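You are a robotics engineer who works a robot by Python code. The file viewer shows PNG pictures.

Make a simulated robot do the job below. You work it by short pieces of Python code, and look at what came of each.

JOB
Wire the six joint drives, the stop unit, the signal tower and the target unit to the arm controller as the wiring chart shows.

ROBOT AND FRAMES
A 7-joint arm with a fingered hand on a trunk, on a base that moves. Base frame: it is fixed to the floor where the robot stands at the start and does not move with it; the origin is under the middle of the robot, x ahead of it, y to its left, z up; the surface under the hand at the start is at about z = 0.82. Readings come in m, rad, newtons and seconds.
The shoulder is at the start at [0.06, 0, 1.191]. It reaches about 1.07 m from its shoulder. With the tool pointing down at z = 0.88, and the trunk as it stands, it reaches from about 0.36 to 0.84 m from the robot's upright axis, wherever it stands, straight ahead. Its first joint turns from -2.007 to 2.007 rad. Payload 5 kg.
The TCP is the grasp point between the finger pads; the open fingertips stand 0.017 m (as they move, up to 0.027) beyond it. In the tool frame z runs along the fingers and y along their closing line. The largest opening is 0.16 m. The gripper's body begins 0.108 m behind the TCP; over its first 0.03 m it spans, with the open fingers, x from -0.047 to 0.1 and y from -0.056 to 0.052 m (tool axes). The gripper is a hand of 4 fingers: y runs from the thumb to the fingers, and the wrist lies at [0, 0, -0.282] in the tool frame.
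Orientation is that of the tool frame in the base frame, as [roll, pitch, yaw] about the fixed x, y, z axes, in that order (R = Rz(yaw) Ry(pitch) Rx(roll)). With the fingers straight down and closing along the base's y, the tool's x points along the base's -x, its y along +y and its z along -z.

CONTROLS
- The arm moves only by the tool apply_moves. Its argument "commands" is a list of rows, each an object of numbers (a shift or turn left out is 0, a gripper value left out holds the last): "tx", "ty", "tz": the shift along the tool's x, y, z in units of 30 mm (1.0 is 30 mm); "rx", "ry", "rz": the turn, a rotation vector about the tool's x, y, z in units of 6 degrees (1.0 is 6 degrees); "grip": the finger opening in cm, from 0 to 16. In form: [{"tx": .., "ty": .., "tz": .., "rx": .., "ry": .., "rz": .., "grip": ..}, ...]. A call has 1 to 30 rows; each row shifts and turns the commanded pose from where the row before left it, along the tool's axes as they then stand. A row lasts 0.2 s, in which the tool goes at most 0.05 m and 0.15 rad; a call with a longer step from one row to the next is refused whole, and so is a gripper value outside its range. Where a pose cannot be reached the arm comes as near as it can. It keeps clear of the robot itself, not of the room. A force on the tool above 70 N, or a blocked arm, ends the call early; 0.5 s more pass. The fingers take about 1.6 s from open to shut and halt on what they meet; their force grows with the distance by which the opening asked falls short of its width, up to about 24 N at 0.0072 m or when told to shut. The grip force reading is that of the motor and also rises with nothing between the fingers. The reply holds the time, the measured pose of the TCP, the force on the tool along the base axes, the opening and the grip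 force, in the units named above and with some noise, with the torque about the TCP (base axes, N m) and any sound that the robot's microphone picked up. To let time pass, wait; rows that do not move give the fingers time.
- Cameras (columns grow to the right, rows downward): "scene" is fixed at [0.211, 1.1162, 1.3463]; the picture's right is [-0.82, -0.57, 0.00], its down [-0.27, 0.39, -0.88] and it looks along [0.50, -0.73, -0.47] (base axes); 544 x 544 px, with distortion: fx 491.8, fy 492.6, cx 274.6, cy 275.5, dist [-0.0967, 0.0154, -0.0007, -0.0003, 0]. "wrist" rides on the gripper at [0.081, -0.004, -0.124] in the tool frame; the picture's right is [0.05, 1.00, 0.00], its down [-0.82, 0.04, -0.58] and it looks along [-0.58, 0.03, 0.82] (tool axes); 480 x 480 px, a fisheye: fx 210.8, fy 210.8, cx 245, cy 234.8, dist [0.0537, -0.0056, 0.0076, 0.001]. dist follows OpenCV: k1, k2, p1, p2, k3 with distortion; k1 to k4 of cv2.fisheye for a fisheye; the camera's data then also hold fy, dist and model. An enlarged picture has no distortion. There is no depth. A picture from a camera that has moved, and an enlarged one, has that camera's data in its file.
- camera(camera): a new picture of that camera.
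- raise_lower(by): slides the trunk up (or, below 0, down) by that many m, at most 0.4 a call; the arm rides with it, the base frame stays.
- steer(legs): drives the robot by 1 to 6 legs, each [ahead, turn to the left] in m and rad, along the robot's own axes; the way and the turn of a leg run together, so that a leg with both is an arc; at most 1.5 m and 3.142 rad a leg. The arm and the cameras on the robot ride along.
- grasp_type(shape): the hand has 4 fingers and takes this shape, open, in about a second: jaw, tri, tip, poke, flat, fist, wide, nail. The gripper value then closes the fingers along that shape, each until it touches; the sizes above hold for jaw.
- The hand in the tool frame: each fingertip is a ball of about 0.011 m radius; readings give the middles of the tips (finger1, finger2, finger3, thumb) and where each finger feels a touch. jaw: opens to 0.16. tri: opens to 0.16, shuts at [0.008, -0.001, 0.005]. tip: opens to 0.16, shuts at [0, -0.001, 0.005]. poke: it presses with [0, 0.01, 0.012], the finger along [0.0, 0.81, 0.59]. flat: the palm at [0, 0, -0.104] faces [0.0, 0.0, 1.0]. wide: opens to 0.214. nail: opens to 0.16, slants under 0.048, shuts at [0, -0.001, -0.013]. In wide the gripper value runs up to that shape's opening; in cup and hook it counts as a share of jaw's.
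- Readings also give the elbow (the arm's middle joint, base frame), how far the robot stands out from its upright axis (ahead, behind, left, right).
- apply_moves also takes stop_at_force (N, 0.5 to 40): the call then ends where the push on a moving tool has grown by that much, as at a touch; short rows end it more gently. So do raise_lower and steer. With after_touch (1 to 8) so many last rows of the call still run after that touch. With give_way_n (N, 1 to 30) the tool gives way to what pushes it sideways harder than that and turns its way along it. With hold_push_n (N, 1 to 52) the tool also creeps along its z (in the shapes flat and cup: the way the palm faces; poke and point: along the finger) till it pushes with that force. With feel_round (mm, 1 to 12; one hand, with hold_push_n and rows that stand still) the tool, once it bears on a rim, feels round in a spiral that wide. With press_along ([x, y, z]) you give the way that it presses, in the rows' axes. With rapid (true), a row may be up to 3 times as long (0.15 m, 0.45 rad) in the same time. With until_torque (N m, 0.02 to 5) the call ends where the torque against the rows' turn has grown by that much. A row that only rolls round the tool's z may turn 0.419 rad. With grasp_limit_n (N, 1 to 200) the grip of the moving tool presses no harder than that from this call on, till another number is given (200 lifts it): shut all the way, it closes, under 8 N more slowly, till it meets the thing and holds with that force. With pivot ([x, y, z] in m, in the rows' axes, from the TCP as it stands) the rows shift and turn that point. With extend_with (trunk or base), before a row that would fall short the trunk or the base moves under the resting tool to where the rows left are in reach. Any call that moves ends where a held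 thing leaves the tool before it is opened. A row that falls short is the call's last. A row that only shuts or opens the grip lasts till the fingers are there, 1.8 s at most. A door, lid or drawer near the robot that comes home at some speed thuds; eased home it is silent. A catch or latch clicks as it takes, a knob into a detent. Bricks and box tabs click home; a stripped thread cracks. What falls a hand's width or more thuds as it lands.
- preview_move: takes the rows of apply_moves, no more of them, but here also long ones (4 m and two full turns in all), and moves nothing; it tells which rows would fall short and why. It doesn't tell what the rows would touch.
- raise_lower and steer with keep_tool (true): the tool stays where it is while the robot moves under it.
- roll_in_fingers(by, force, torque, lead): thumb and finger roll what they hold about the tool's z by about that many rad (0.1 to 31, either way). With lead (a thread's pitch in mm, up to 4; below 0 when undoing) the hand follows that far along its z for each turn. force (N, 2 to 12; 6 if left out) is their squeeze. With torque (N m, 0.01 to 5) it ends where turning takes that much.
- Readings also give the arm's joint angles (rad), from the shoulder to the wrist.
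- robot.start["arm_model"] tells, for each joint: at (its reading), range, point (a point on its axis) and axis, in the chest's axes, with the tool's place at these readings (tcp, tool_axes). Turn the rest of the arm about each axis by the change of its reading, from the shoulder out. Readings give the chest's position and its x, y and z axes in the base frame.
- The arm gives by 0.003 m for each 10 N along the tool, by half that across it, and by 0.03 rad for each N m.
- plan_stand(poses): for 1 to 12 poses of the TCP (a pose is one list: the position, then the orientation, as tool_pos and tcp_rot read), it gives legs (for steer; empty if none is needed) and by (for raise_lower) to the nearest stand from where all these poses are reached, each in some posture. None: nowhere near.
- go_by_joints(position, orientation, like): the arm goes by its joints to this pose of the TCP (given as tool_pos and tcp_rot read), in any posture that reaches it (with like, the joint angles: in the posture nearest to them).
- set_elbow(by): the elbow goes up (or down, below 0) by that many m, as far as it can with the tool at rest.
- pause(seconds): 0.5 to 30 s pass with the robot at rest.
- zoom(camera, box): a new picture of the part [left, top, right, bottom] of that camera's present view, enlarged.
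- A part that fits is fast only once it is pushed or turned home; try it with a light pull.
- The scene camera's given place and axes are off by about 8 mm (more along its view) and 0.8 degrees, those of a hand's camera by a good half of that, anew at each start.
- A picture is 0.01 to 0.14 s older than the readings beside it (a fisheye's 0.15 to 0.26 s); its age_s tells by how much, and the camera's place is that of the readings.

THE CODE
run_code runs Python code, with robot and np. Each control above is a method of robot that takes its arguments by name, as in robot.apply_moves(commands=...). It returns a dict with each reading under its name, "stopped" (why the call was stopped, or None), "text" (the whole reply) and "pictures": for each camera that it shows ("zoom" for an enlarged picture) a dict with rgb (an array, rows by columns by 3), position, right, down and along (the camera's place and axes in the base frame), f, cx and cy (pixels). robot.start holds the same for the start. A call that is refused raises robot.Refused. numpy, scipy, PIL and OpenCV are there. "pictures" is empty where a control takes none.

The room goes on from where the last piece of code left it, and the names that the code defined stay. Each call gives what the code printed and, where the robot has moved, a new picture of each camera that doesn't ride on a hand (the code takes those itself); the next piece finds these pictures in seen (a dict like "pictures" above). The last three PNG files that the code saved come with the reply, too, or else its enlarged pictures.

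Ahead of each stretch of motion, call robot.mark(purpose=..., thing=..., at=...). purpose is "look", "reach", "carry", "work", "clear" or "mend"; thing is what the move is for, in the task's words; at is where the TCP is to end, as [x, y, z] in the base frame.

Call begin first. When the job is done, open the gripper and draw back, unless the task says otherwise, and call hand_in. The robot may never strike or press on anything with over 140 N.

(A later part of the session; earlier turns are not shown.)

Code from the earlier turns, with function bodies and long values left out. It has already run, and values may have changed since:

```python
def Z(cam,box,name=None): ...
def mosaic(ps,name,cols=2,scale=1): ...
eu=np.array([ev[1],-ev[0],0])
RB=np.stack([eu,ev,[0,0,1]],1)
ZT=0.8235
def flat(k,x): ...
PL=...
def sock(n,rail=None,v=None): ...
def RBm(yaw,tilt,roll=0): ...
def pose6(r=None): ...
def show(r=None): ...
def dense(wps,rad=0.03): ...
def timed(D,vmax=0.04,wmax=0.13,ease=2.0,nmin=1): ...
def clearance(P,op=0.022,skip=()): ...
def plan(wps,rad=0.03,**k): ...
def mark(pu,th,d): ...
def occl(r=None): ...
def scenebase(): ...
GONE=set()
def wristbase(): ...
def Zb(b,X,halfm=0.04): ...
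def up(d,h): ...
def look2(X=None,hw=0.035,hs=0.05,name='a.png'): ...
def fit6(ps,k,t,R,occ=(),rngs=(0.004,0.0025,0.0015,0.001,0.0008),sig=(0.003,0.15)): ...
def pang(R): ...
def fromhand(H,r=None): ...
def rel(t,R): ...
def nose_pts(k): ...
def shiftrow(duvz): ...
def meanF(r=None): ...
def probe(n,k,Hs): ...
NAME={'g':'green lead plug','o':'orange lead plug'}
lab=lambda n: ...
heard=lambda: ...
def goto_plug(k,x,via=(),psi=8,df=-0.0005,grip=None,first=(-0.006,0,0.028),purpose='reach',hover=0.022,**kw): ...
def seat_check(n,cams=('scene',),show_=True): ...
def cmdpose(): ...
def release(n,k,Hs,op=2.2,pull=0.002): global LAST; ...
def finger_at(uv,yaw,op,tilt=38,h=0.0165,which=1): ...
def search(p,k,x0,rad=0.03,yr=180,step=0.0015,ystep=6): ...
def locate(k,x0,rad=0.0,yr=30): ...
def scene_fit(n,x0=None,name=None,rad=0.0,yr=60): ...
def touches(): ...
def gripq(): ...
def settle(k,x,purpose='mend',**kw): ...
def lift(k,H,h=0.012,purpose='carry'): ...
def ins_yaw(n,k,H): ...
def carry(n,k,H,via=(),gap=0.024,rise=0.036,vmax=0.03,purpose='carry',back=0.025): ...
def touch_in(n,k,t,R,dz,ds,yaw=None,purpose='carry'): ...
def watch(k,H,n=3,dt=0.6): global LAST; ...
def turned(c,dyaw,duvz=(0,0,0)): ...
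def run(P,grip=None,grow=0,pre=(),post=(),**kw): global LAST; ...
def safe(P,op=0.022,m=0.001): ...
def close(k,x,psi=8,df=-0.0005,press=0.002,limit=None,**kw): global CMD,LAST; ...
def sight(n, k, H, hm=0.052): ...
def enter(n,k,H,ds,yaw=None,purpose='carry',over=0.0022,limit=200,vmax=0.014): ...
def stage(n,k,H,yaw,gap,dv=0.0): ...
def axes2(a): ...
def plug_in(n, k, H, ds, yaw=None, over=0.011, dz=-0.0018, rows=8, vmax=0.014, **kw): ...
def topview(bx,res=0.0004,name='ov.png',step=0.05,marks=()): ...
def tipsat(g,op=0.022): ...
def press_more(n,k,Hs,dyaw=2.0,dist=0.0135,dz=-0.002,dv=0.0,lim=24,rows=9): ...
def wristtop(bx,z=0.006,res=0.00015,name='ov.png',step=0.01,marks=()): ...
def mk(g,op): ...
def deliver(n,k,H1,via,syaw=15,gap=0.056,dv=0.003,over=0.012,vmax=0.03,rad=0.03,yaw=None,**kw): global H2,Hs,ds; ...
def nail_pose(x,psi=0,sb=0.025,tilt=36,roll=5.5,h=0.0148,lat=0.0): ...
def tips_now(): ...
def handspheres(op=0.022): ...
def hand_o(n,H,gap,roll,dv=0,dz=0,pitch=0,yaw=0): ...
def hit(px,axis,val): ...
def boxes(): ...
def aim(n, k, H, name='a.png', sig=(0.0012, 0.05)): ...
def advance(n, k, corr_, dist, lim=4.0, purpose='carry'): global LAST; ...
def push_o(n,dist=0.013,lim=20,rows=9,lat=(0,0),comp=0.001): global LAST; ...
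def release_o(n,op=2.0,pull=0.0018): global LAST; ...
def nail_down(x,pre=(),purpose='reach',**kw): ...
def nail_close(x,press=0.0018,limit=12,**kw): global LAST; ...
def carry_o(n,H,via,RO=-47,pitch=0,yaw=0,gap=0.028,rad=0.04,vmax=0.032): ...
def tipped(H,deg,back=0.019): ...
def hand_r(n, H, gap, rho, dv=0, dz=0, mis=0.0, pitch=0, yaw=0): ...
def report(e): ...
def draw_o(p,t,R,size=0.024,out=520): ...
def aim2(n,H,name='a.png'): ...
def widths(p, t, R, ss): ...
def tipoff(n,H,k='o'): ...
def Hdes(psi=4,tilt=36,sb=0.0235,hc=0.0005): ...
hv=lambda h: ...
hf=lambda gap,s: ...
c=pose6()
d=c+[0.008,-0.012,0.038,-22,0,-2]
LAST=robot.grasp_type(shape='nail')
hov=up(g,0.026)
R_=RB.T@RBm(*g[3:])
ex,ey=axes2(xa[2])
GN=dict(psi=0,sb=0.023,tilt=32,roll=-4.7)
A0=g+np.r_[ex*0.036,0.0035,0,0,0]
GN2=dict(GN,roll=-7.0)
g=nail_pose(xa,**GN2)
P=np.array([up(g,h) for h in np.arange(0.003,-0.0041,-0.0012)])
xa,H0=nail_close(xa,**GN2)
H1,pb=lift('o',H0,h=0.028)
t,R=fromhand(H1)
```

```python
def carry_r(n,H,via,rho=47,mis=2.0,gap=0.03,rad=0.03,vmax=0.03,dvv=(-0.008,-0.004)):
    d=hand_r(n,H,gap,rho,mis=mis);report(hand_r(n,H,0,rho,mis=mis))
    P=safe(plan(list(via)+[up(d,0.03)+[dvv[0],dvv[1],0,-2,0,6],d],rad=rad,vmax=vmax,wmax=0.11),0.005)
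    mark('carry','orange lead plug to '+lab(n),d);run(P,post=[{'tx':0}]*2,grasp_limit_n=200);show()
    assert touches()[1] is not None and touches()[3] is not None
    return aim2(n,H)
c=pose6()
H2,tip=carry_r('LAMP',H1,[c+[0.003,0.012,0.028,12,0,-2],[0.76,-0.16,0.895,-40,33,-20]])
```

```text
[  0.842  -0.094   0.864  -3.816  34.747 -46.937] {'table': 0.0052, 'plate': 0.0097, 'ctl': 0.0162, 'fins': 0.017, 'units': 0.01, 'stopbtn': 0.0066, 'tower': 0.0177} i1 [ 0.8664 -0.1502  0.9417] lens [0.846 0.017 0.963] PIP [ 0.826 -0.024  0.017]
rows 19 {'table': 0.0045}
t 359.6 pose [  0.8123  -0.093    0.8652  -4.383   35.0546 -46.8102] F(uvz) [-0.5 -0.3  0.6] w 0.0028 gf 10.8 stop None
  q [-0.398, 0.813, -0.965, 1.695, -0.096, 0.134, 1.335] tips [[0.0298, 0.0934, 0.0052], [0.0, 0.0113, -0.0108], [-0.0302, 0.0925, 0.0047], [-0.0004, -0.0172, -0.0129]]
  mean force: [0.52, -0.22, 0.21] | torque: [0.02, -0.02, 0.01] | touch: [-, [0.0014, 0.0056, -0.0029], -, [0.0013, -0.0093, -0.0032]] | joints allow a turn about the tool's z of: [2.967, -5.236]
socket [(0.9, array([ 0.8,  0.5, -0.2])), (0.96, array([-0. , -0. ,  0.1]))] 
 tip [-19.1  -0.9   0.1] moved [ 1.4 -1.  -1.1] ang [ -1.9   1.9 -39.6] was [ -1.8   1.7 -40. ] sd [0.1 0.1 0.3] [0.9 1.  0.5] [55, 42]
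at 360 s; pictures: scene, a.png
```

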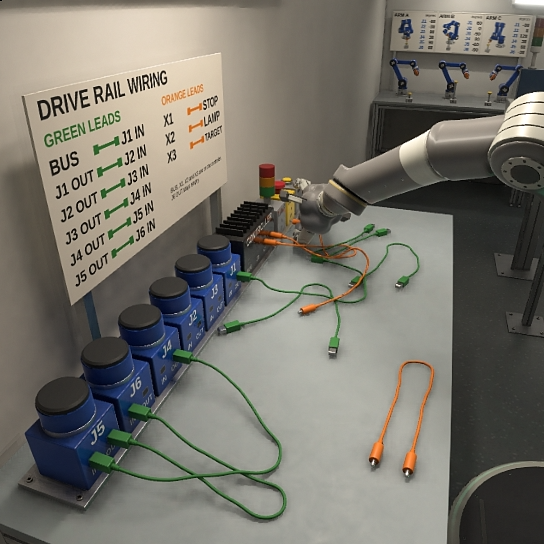

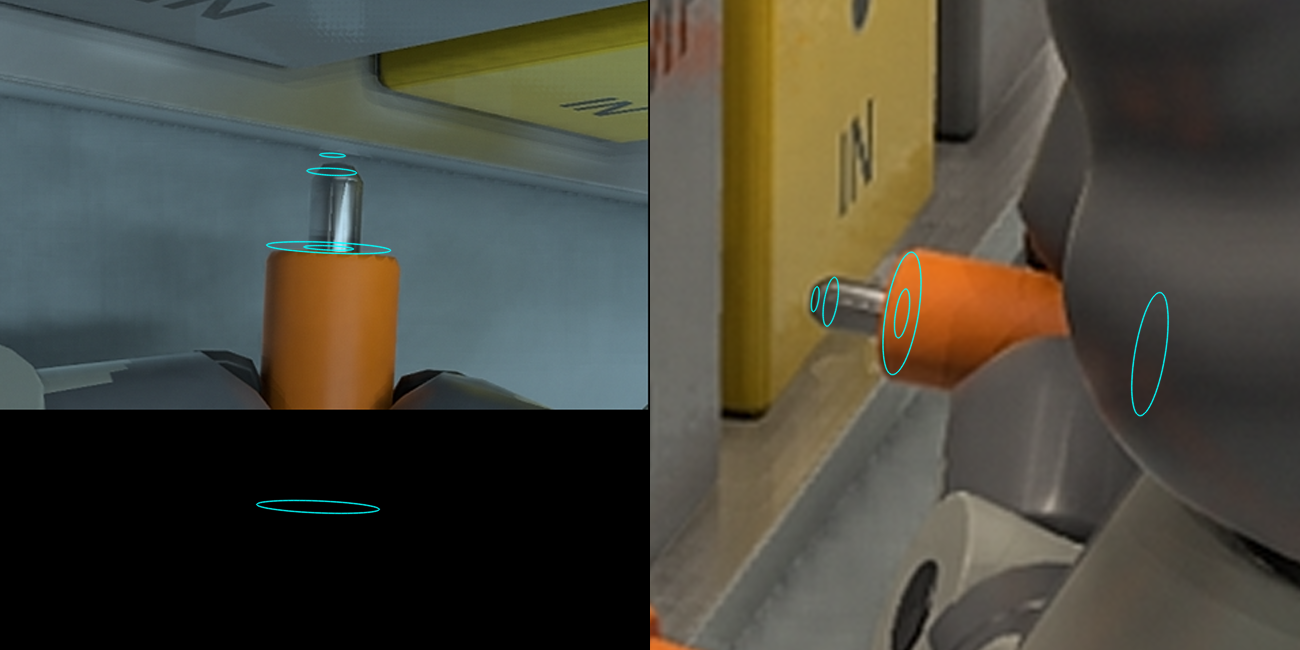

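```python
u0=pose6()[0];advance('LAMP','o',(0.0004,-0.0004),0.0191);went=pose6()[0]-u0-0.0191
look2(X=sock('LAMP')-eu*0.008,hw=0.018,hs=0.018,name='b.png')
assert went>0.0018 and touches()[1] is not None and touches()[0] is None,went
push_o('LAMP')
```

```text
went 22.1 mm
t 362.2 pose [  0.8344  -0.0918   0.864   -3.8317  34.9101 -46.7423] F(uvz) [-1.3 -1.   0.3] w 0.0006 gf 23.5 stop stopped in row 11: the force on the tool changed by as much as was asked; the commanded pose now lies on the row's line, as far along as the tool got
  q [-0.361, 0.838, -0.934, 1.623, -0.096, 0.171, 1.318] tips [[0.0308, 0.0949, 0.0057], [0.0003, 0.0116, -0.01], [-0.03, 0.0938, 0.0041], [-0.0004, -0.0172, -0.0129]]
  torque: [0.04, 0.05, 0.1] | touch: [-, [0.001, 0.0051, -0.0009], -, [0.001, -0.0085, -0.0025]] | joints allow a turn about the tool's z of: [2.967, -5.236] | stopped in row 11: the force on the tool changed by as much as was asked; the commanded pose now lies on the row's line, as far along as the tool got
went 7.6 F [-10.2  -0.8   0.4]
t 364.4 pose [  0.842   -0.0932   0.8655  -3.6685  34.6862 -46.82  ] F(uvz) [-10.2  -0.8   0.4] w 0.0007 gf 24.2 stop None
  q [-0.342, 0.852, -0.92, 1.585, -0.098, 0.195, 1.307] tips [[0.0308, 0.0949, 0.0057], [0.0003, 0.0116, -0.01], [-0.03, 0.0938, 0.0041], [-0.0004, -0.0172, -0.0129]]
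  torque: [0.01, 0.04, 0.28] | touch: [-, [-0.0014, 0.0045, -0.0017], -, [0.0003, -0.0097, -0.003]] | joints allow a turn about the tool's z of: [2.793, -5.061]
at 365 s; pictures: scene, b.png, a.png
```

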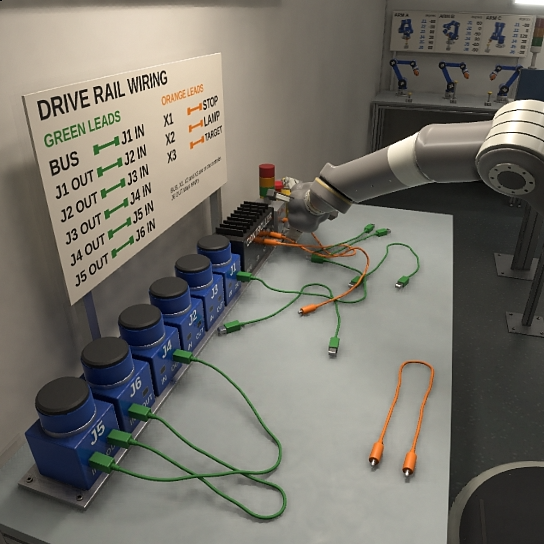

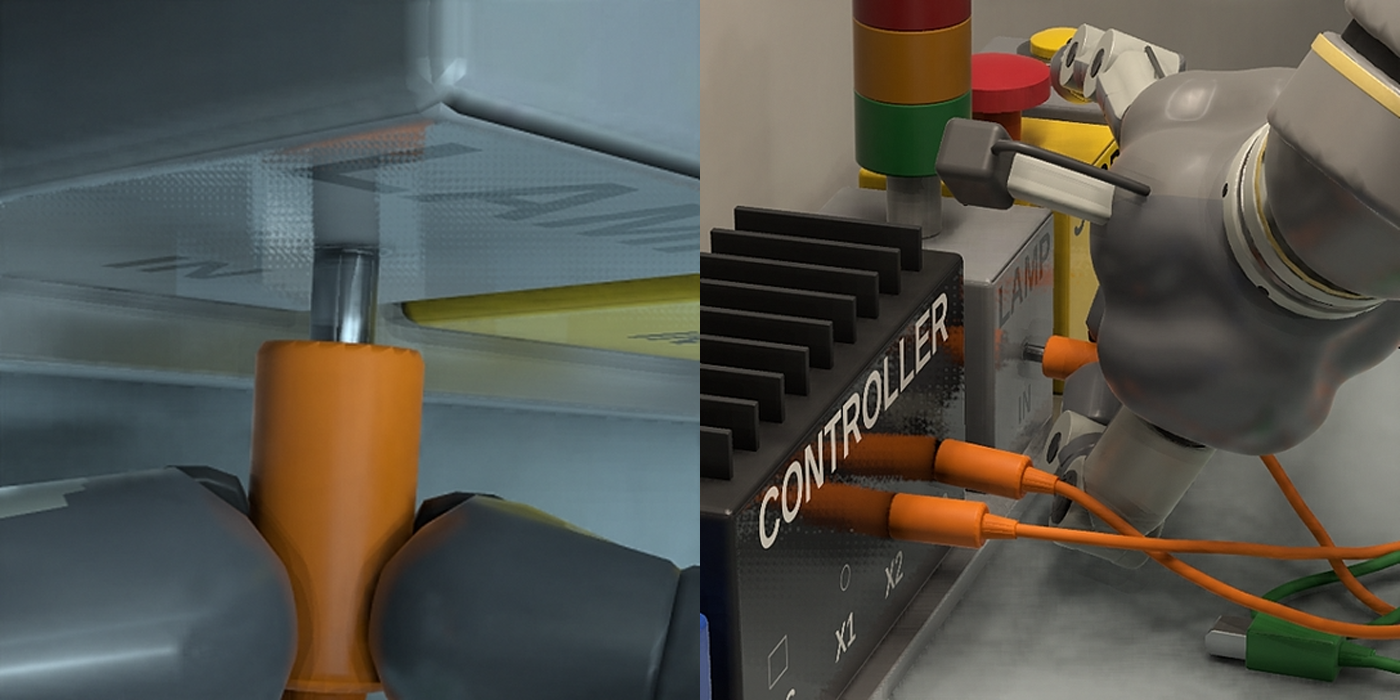

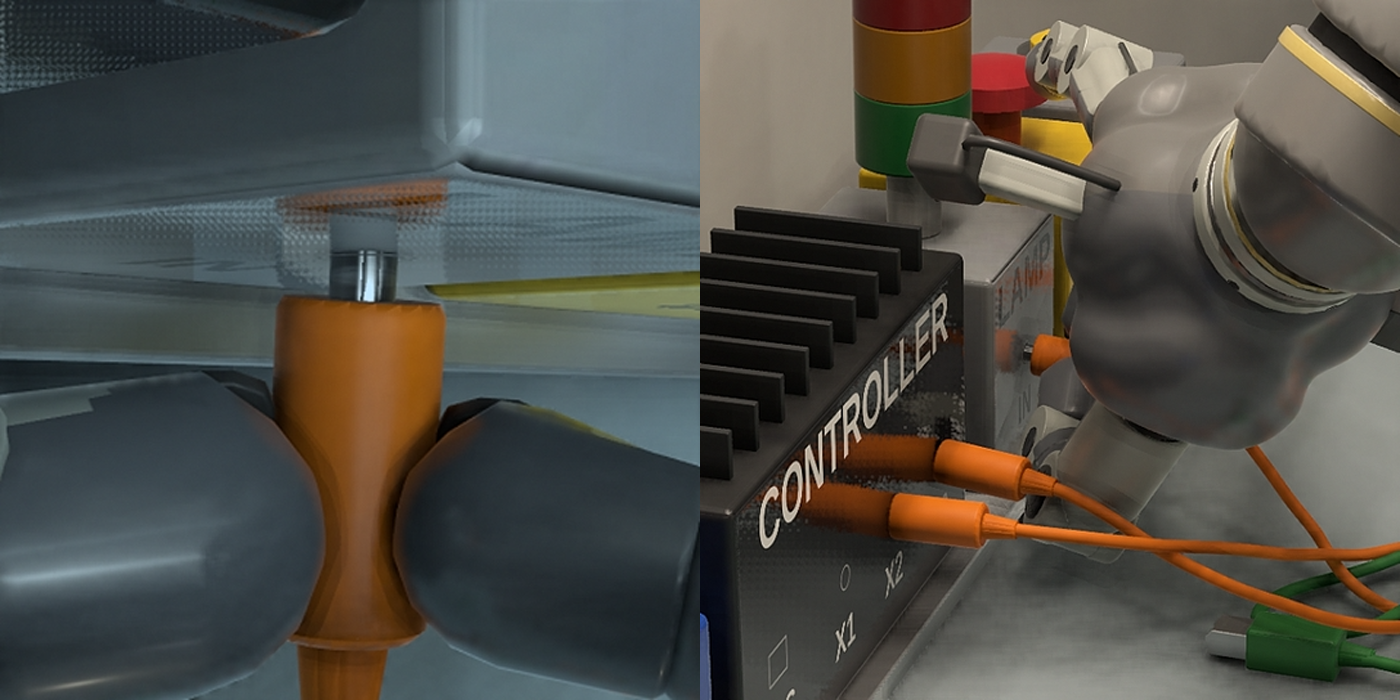

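```python
def shove_prepare(n,back,op=0.55,k='o'):
    global LAST
    F=meanF();b=F*np.array([0.00042,0.0002,0.0002]);mark('work',NAME[k]+' into '+lab(n)+', from behind',pose6()-[back,0,0,0,0,0])
    LAST=robot.apply_moves(commands=[shiftrow(b),{'grip':1.7}])
    LAST=robot.apply_moves(commands=[shiftrow([-back*w_,0,0]) for w_ in(0.2,0.3,0.3,0.2)]+[{'grip':op}],stop_at_force=6);show()
    look2(X=sock(n)-eu*0.024,hw=0.028,hs=0.018,name='b.png')
shove_prepare('LAMP',0.022)
```

```text
t 368.4 pose [  0.821   -0.0938   0.8635  -3.9942  34.945  -46.7893] F(uvz) [-0.5  0.7 -0.3] w 0.0047 gf 0.0 stop None
  q [-0.382, 0.824, -0.953, 1.669, -0.086, 0.143, 1.321] tips [[0.0303, 0.124, -0.0144], [0.0005, 0.0127, -0.0117], [-0.0302, 0.1204, -0.0119], [-0.0003, -0.0159, -0.0139]]
  torque: [0.01, -0.02, 0.0] | joints allow a turn about the tool's z of: [2.967, -5.236]
at 368 s; pictures: scene, b.png
```

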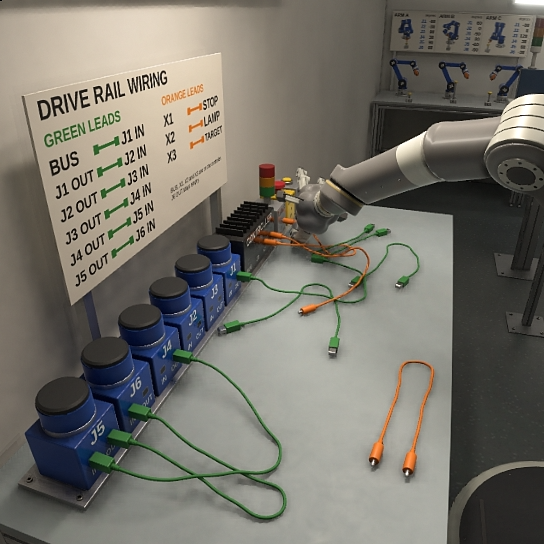

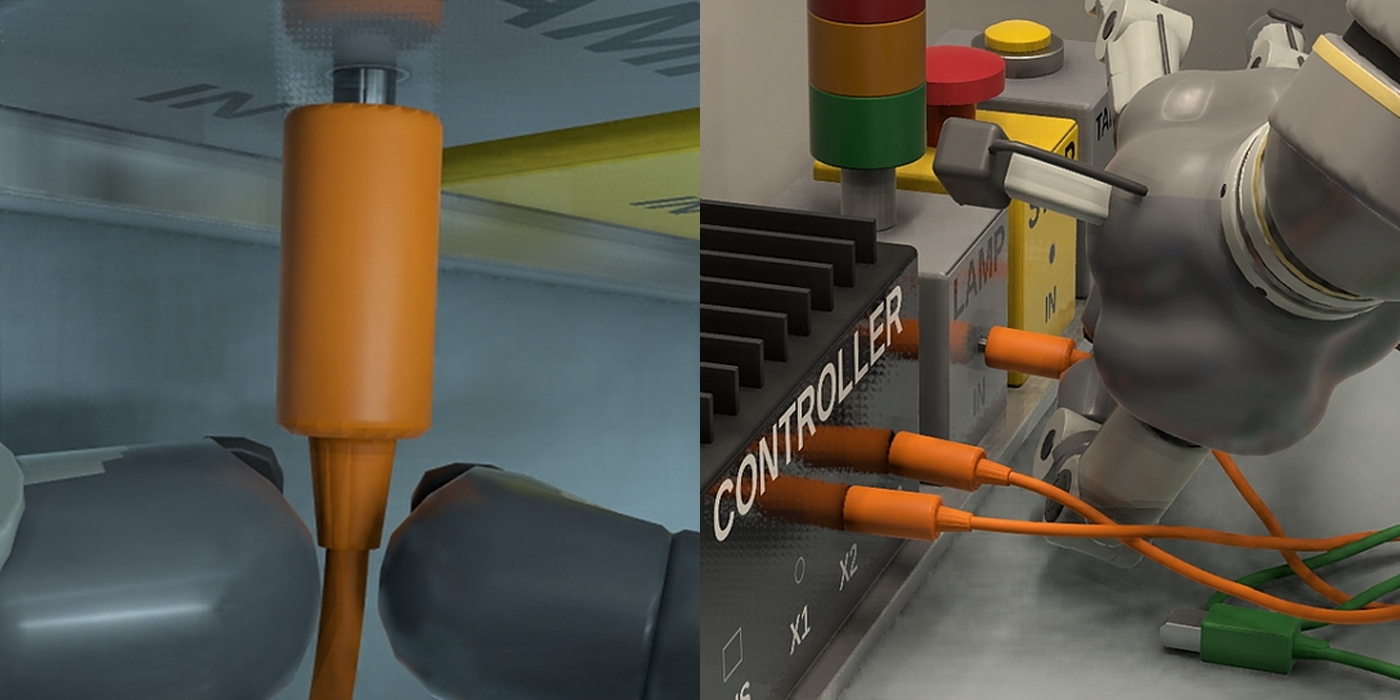

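```python
def shove(n,dist=0.018,lim=17,k='o',rows=11):
    global LAST
    LAST=robot.apply_moves(commands=[{'grip':0}],grasp_limit_n=200);print(touches(),LAST['gripper_width'])
    u0=pose6()[0];LAST=robot.apply_moves(commands=[shiftrow([dist/rows,0,0])]*rows+[{'tx':0}],stop_at_force=lim);print('went %.1f'%((pose6()[0]-u0)*1e3));show()
    look2(X=sock(n)-eu*0.016,hw=0.028,hs=0.018)
shove('LAMP')
```

```text
[None, [0.0006, 0.0019, -0.0017], None, [0.0008, -0.0038, -0.0009]] 0.0
went 3.0
t 371.6 pose [  0.8237  -0.0926   0.8634  -4.3113  34.5767 -46.7986] F(uvz) [-3.7  1.6  1.2] w 0.0 gf 23.7 stop stopped in row 8: the force on the tool changed by as much as was asked; the commanded pose now lies on the row's line, as far along as the tool got
  q [-0.379, 0.831, -0.949, 1.651, -0.086, 0.168, 1.314] tips [[0.03, 0.1086, -0.001], [0.0002, 0.0097, -0.0103], [-0.0293, 0.1068, -0.0012], [0.0007, -0.0123, -0.0129]]
  torque: [0.03, -0.02, 0.01] | touch: [-, [0.0007, 0.0032, -0.0004], -, [0.001, -0.0036, -0.0008]] | joints allow a turn about the tool's z of: [2.967, -5.236] | heard: snap | stopped in row 8: the force on the tool changed by as much as was asked; the commanded pose now lies on the row's line, as far along as the tool got
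at 372 s; pictures: scene, a.png
```

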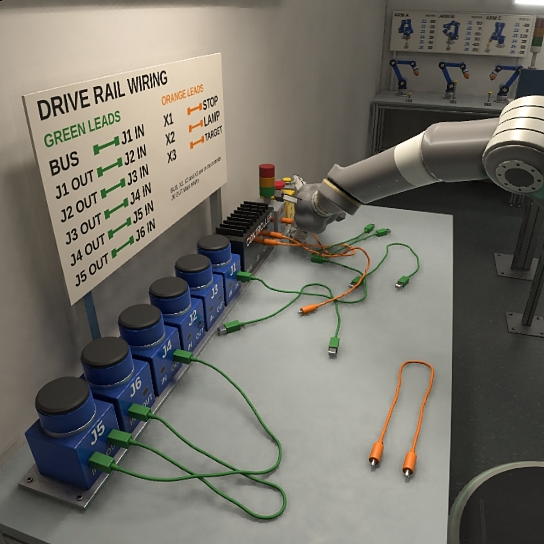

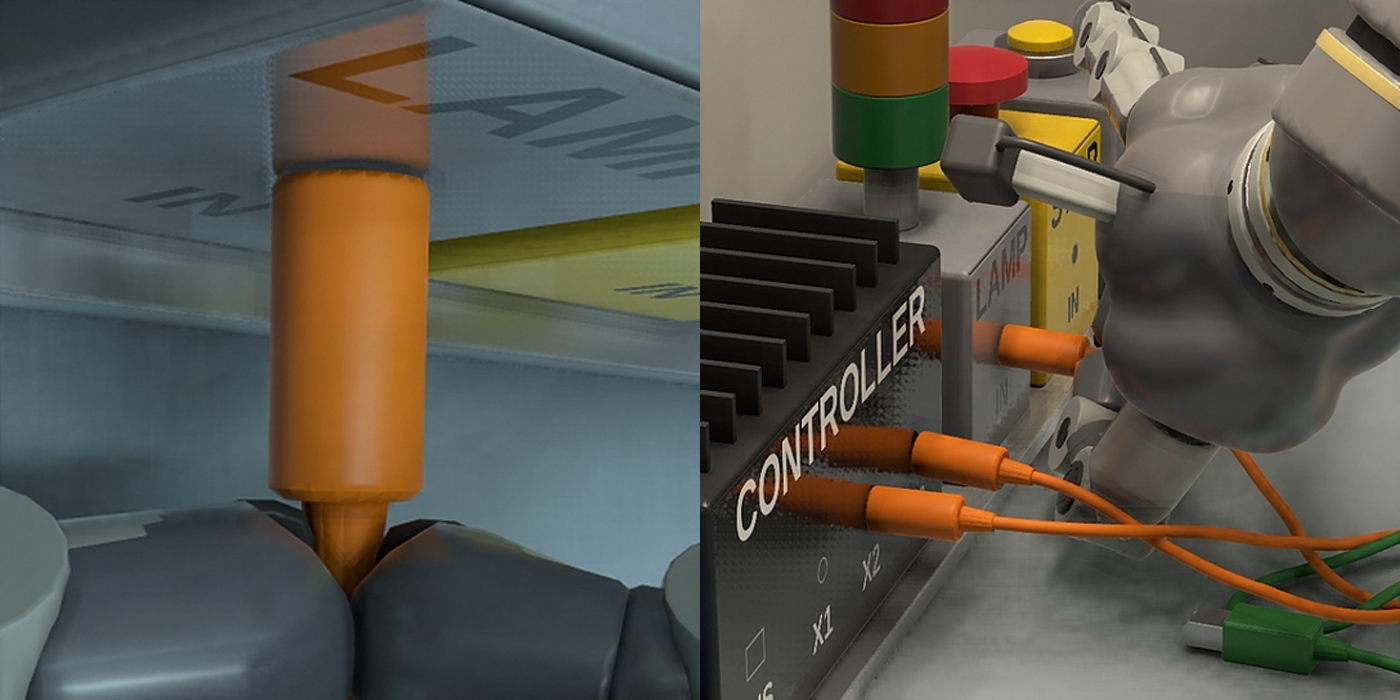

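```python
release_o('LAMP',op=1.6,pull=0.0015);GONE.add('O3a')
xo=scene_fit('O1b',[0.717,0.237,50],rad=0.012,yr=20);PL['O1b']=xo
GN=dict(psi=0,sb=0.023,tilt=32,roll=-5.5);g=nail_pose(xo,**GN);R_=RB.T@RBm(*g[3:])
topview((0.52,0.87,-0.05,0.42),res=0.0004,marks=[(g[:3]+R_@np.array(q))[:2] for q in ([-0.03,0.124,-0.014],[0,0.021,-0.012],[0,-0.024,-0.014],[0,-0.05,-0.018],[0,0.047,-0.02])])
```

```text
pull F [ 3.5 -0.6  0.4] [] [None, [0.001, 0.0026, -0.0008], None, [0.0013, -0.0041, -0.001]]
t 373.9 pose [  0.8222  -0.0924   0.8643  -4.022   34.6515 -46.7729] F(uvz) [ 0.2 -0.7 -0.2] w 0.0162 gf 0.0 stop None
  q [-0.384, 0.826, -0.955, 1.662, -0.086, 0.159, 1.314] tips [[0.0293, 0.1222, -0.0134], [0.0001, 0.019, -0.0115], [-0.0301, 0.1232, -0.0137], [0.0003, -0.0209, -0.0137]]
  mean force: [0.83, -0.03, -0.09] | torque: [-0.02, 0.01, -0.03] | joints allow a turn about the tool's z of: [2.967, -5.236]
search [ 0.717   0.2385 54.    ] 0.98
O1b scene [ 0.7175  0.2374 49.7277] rms 0.28 78 of 101 was [  0.7164   0.2724 -61.4715]
at 374 s; pictures: scene, b.png, ov.png
```

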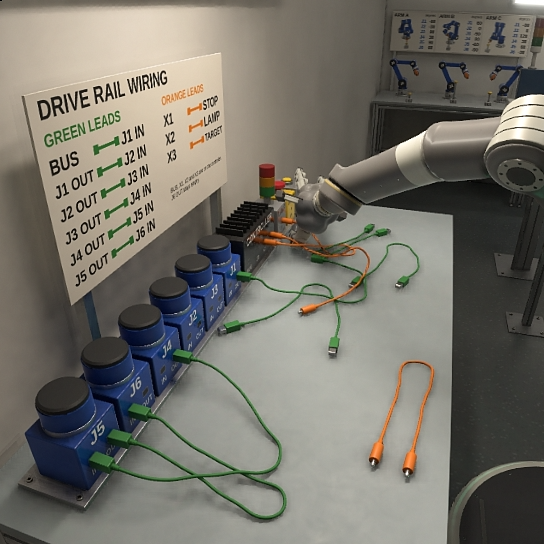

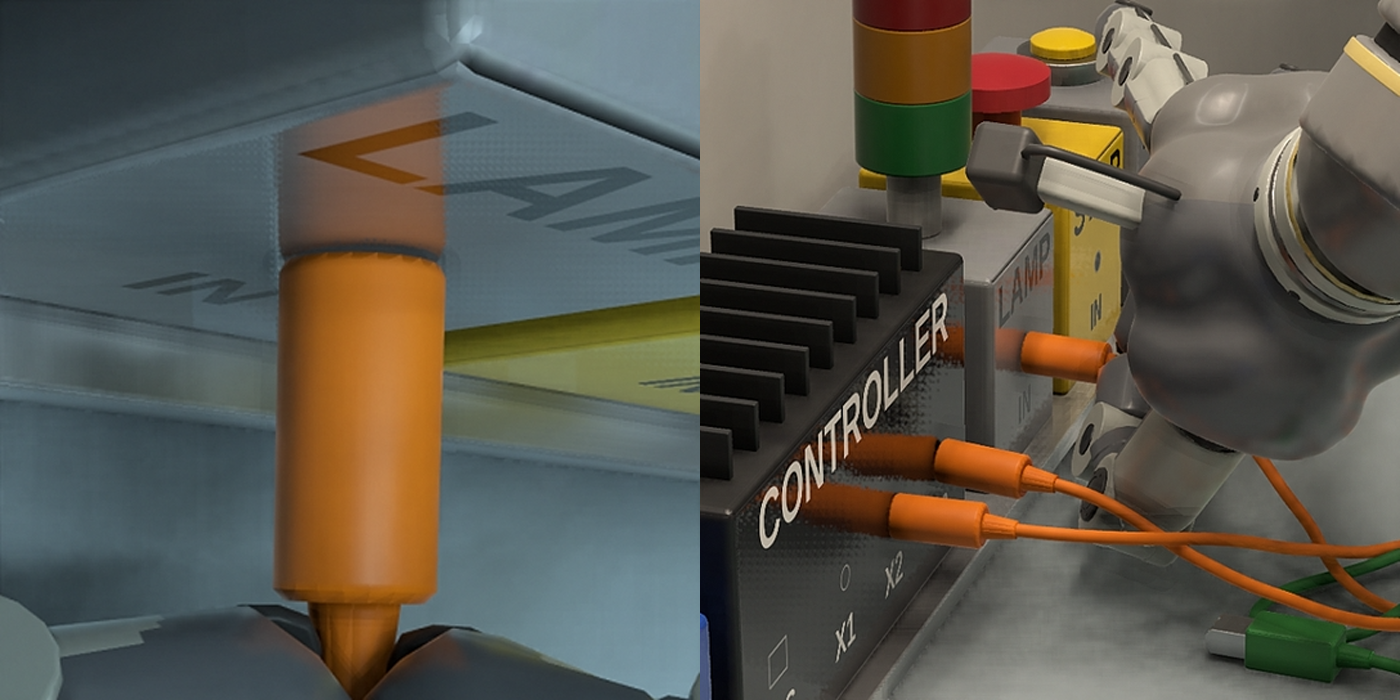

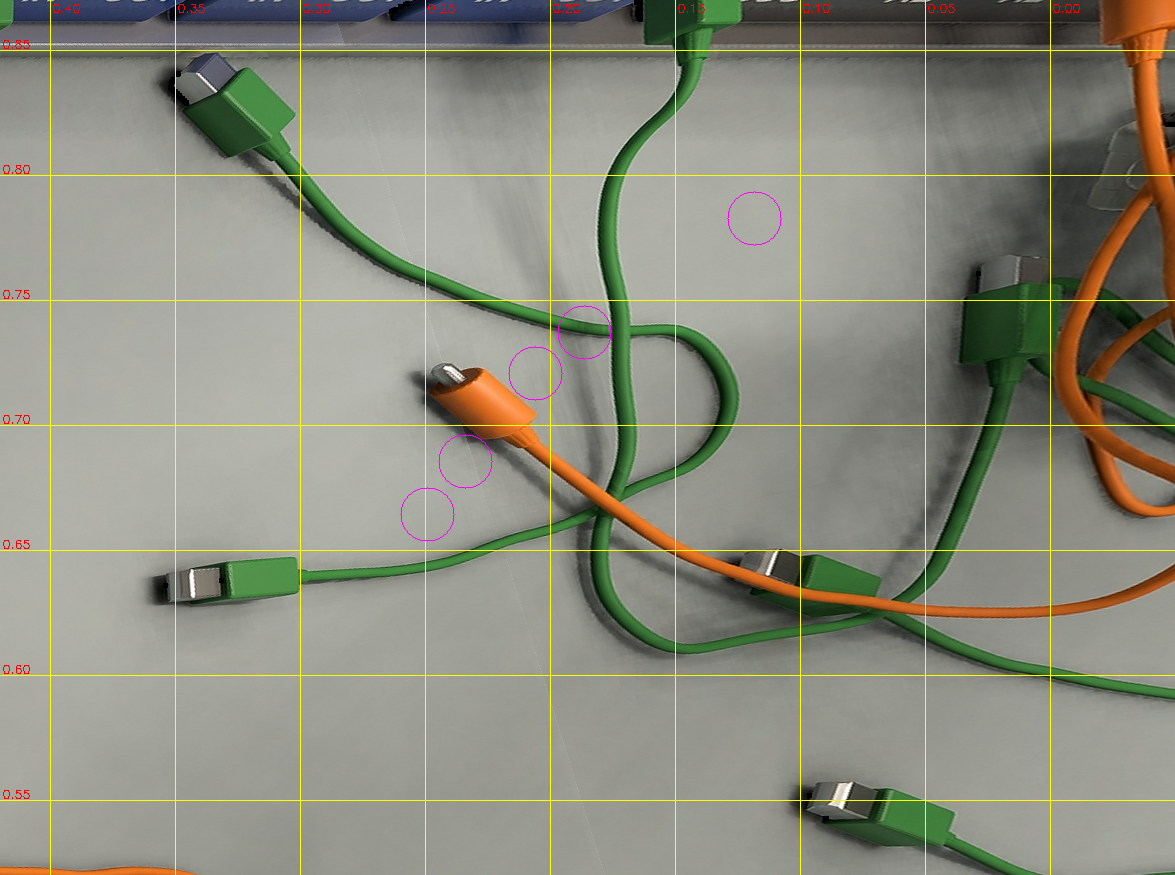

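```python
c=pose6();hov=up(g,0.036)
P=safe(plan([c+[-0.006,0.006,0.014,0,0,10],c+[-0.03,0.014,0.06,3,0,30],[0.74,0.10,0.925,28,32,-6],up(hov,0.02),hov],rad=0.025))
mark('reach','orange lead plug',hov);run(P,grip=2.2,grow=3);show()
xo,p=locate('o',xo,rad=0.004);look2(X=flat('o',xo)[0]-flat('o',xo)[1][:,0]*0.02,hw=0.06,hs=0.05);
```

```text
rows 15 {'table': 0.0057}
t 377.4 pose [ 0.7074  0.2227  0.8598 49.6093 32.2011 -5.6113] F(uvz) [-0.5  0.1 -0.5] w 0.0205 gf 0.1 stop None
  q [0.431, 0.305, 0.22, 1.911, 0.433, 0.766, -0.166] tips [[0.0293, 0.1249, -0.0153], [0.0004, 0.0219, -0.0117], [-0.0303, 0.1244, -0.0149], [-0.0006, -0.0246, -0.0133]]
  torque: [-0.01, 0.02, 0.01] | joints allow a turn about the tool's z of: [3.491, -4.014]
search [ 0.7165  0.2364 49.7277] 1.0
plug [ 0.7179  0.238  49.8534] rms 1.27 n 89
at 377 s; pictures: scene, a.png
```

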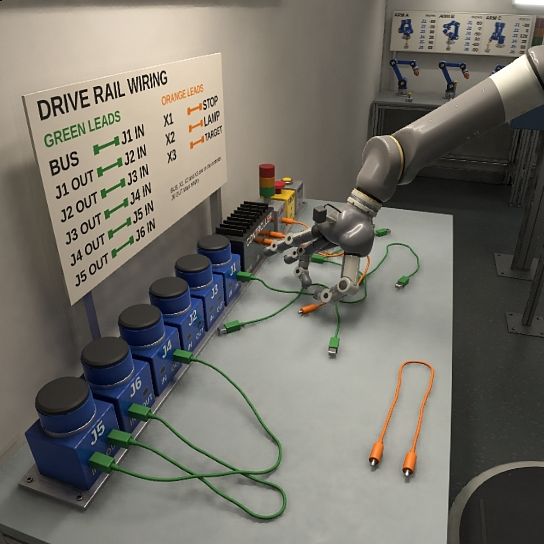

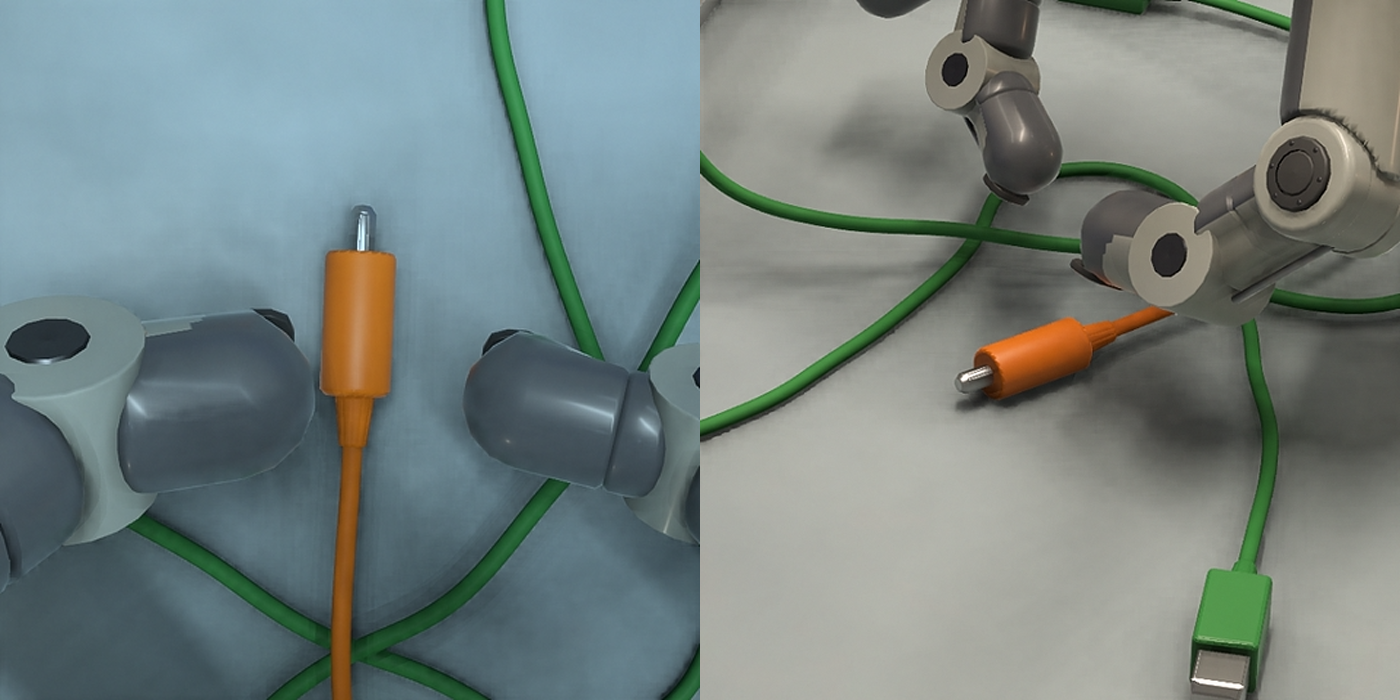

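```python
t,R=flat('o',xo);pp=[Zb(wristbase(),t-R[:,0]*0.012,0.035),Zb(scenebase(),t-R[:,0]*0.012,0.035)]
t6,R6,ms,sd=fit6(pp,'o',t,R,occl(),rngs=(0.003,0.002,0.001),sig=(0.002,0.15));print('lying',(RB.T@(t6-t)*1e3).round(1),pang(R6).round(1))
xo=nail_down(xo,**GN);assert tips_now()[3,2]<0.017
xo,H0=nail_close(xo,**GN)
H1,pb=lift('o',H0,h=0.03);print(touches());t,R=fromhand(H1)
pp=[Zb(wristbase(),t-R[:,0]*0.012,0.035),Zb(scenebase(),t-R[:,0]*0.012,0.035)]
t6,R6,ms,sd=fit6(pp,'o',t,R,occl(),rngs=(0.003,0.002,0.001),sig=(0.002,0.15));print('held',(RB.T@(t6-t)*1e3).round(1),pang(R6).round(1),pang(R).round(1),[len(m['I']) for m in ms])
mosaic([draw_o(p,t6,R6,0.03,600) for p in pp],'a.png',cols=2)
```

```text
lying [ 0.  -0.1 -0.3] [ 49.6  -0.7 -30.5]
dz 0.6 [None, None, None, [-0.0079, -0.0243, -0.0014]] [0.018  0.0154]
plug [ 0.7186  0.2387 49.9609] rms 1.17 n 89
  finger [-21.2 -23.7  10.9] thumb [-23.6  22.1   8.3] psi -0.3
  xy error [-0.2 -0.3]
plug [ 0.7176  0.2368 50.675 ] rms 1.63 n 55
  finger [-23.  -13.1   8.5] thumb [-23.4  16.9   6.2] psi 0.6
  w 0.0073 gf 11.7 F [ 1.  -2.1  2.6] [None, [-0.0003, 0.0042, -0.0049], [-0.0356, 0.1184, -0.0035], [-0.0003, -0.0085, -0.0061]]
  normals down: finger 44 thumb 38 w 0.0049 gf 5.4
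  finger [-21.9 -13.5   7.7] thumb [-23.6  17.2   6.2] psi 0.9
[None, [-0.0009, 0.0037, -0.0031], None, [-0.0002, -0.0092, -0.0021]]
held [0.1 0.3 0.7] [50.9  4.1 30.1] [51.   0.   0.5] [53, 37]
at 383 s; pictures: scene, a.png
```

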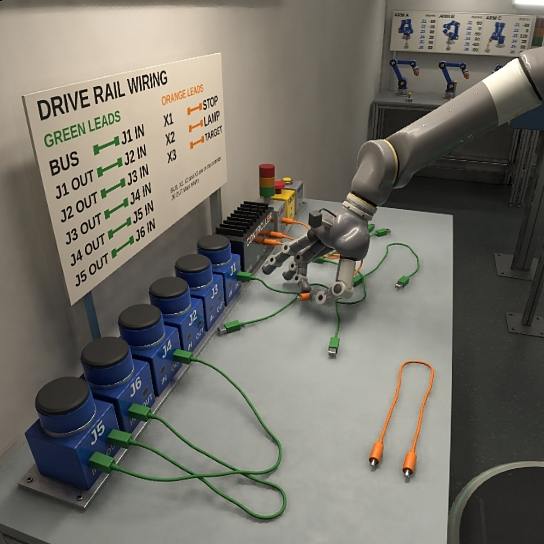

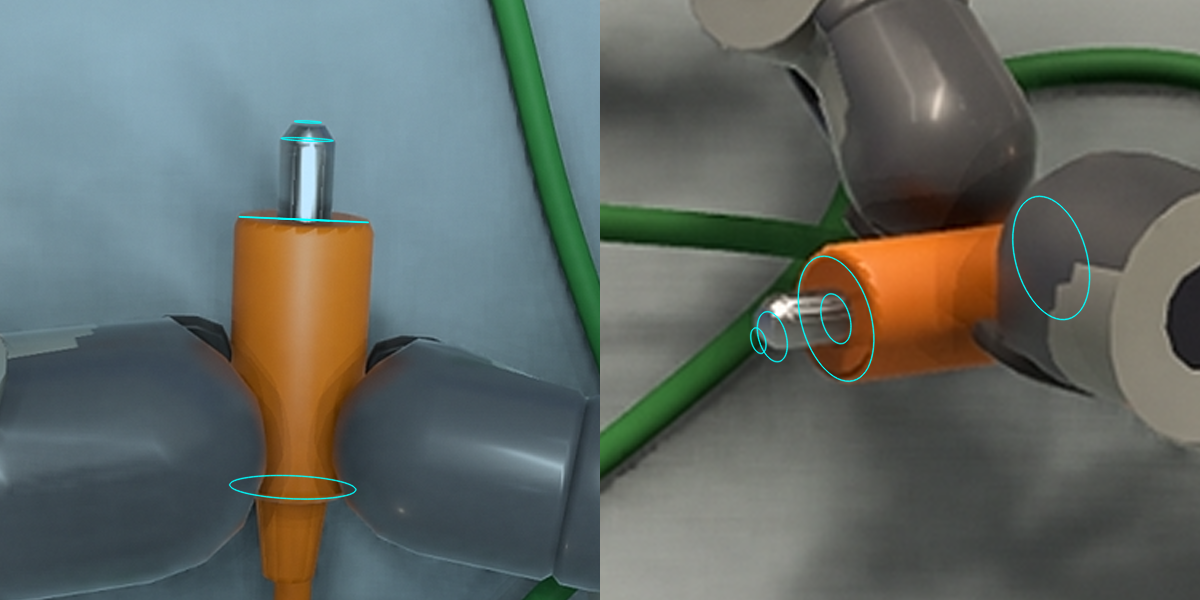

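```python
H1t=tipped(H1,9,back=0.016);n='TGT'
d=hand_r(n,H1t,0.045,20,mis=0);report(hand_r(n,H1t,0,20));c=pose6()
P=safe(plan([c+[-0.008,-0.012,0.022,-4,-2,-8],[0.645,0.06,0.88,15,26,-20],[0.65,-0.15,0.878,-15,24,-20],[0.75,-0.262,0.872,-5,23,-20],d],rad=0.06,vmax=0.032,wmax=0.11),0.005)
mark('carry','orange lead plug to TARGET',d);run(P,post=[{'tx':0}]*2,grasp_limit_n=200);show()
t,R=fromhand(H1t);X=t;pp=[Zb(wristbase(),X,0.04),Zb(scenebase(),X,0.04)]
mosaic([draw_o(p,t,R,0.034,650) for p in pp],'a.png',cols=2)
```

```text
[  0.842  -0.263   0.862   0.052  22.571 -20.   ] {'units': 0.0092} i1 [ 0.8718 -0.3496  0.9006] lens [ 0.869 -0.21   0.998] PIP [ 0.828 -0.189  0.052]
rows 22 {'table': 0.0177}
t 388.3 pose [  0.7962  -0.2639   0.8665   0.1141  22.7533 -19.9826] F(uvz) [-0.6  0.4 -0.8] w 0.0031 gf 10.9 stop None
  q [0.583, 0.822, -0.122, 1.023, -0.175, 0.909, 0.625] tips [[0.0307, 0.093, 0.0054], [0.0003, 0.0128, -0.0117], [-0.0296, 0.0943, 0.0043], [-0.0006, -0.0165, -0.0145]]
  mean force: [0.46, -0.09, -0.24] | torque: [-0.01, 0.0, -0.04] | touch: [-, [-0.0002, 0.0055, -0.0022], -, [-0.0016, -0.0081, -0.0021]] | joints allow a turn about the tool's z of: [2.967, -4.014]
at 389 s; pictures: scene, a.png
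```

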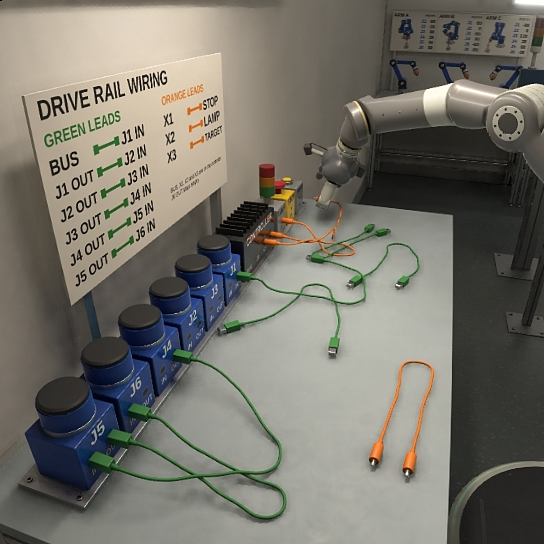

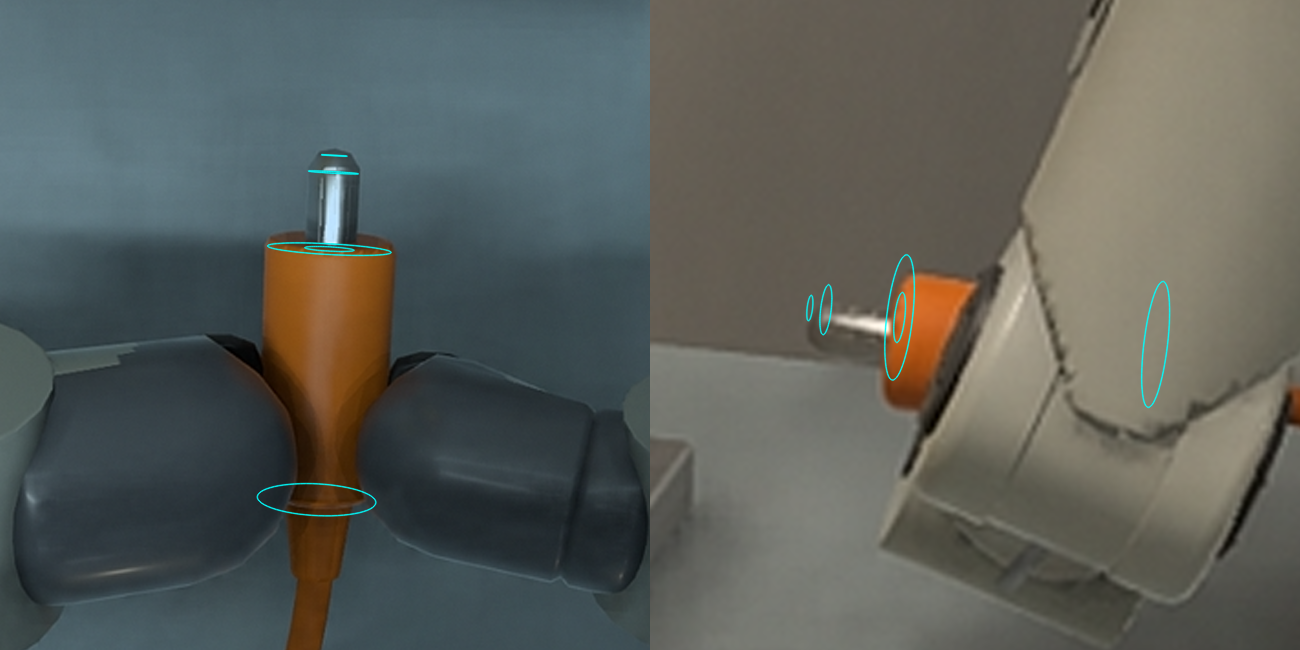

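```python
Hx=tipped(H1,6,back=0.016);Hx=(Hx[0]-Hx[1][:,2]*0.0012,Hx[1])
H2,tip=aim('TGT','o',Hx,sig=(np.array([0.0015,0.0015,0.002]),np.array([0.01,0.03,0.06])))
t,R=fromhand(H2);pp=[Zb(wristbase(),0.5*(t+sock('TGT')),0.05),Zb(scenebase(),0.5*(t+sock('TGT')),0.05)]
mosaic([draw_o(p,t,R,0.06,750) for p in pp],'b.png',cols=2)
```

```text
socket [(0.96, array([-0.5,  0.9, -0.5])), (0.93, array([-0.1,  0.1, -0.3]))] 
 tip [-36.1  -0.4   1.7] moved [ 0.2  0.4 -0.6] ang [  0.3   0.3 -13.8] was [ -0.6  -2.7 -14. ] sd [0.1 0.1 0.2] [0.7 0.9 0.5] [43, 28]
at 389 s; pictures: a.png, b.png
```

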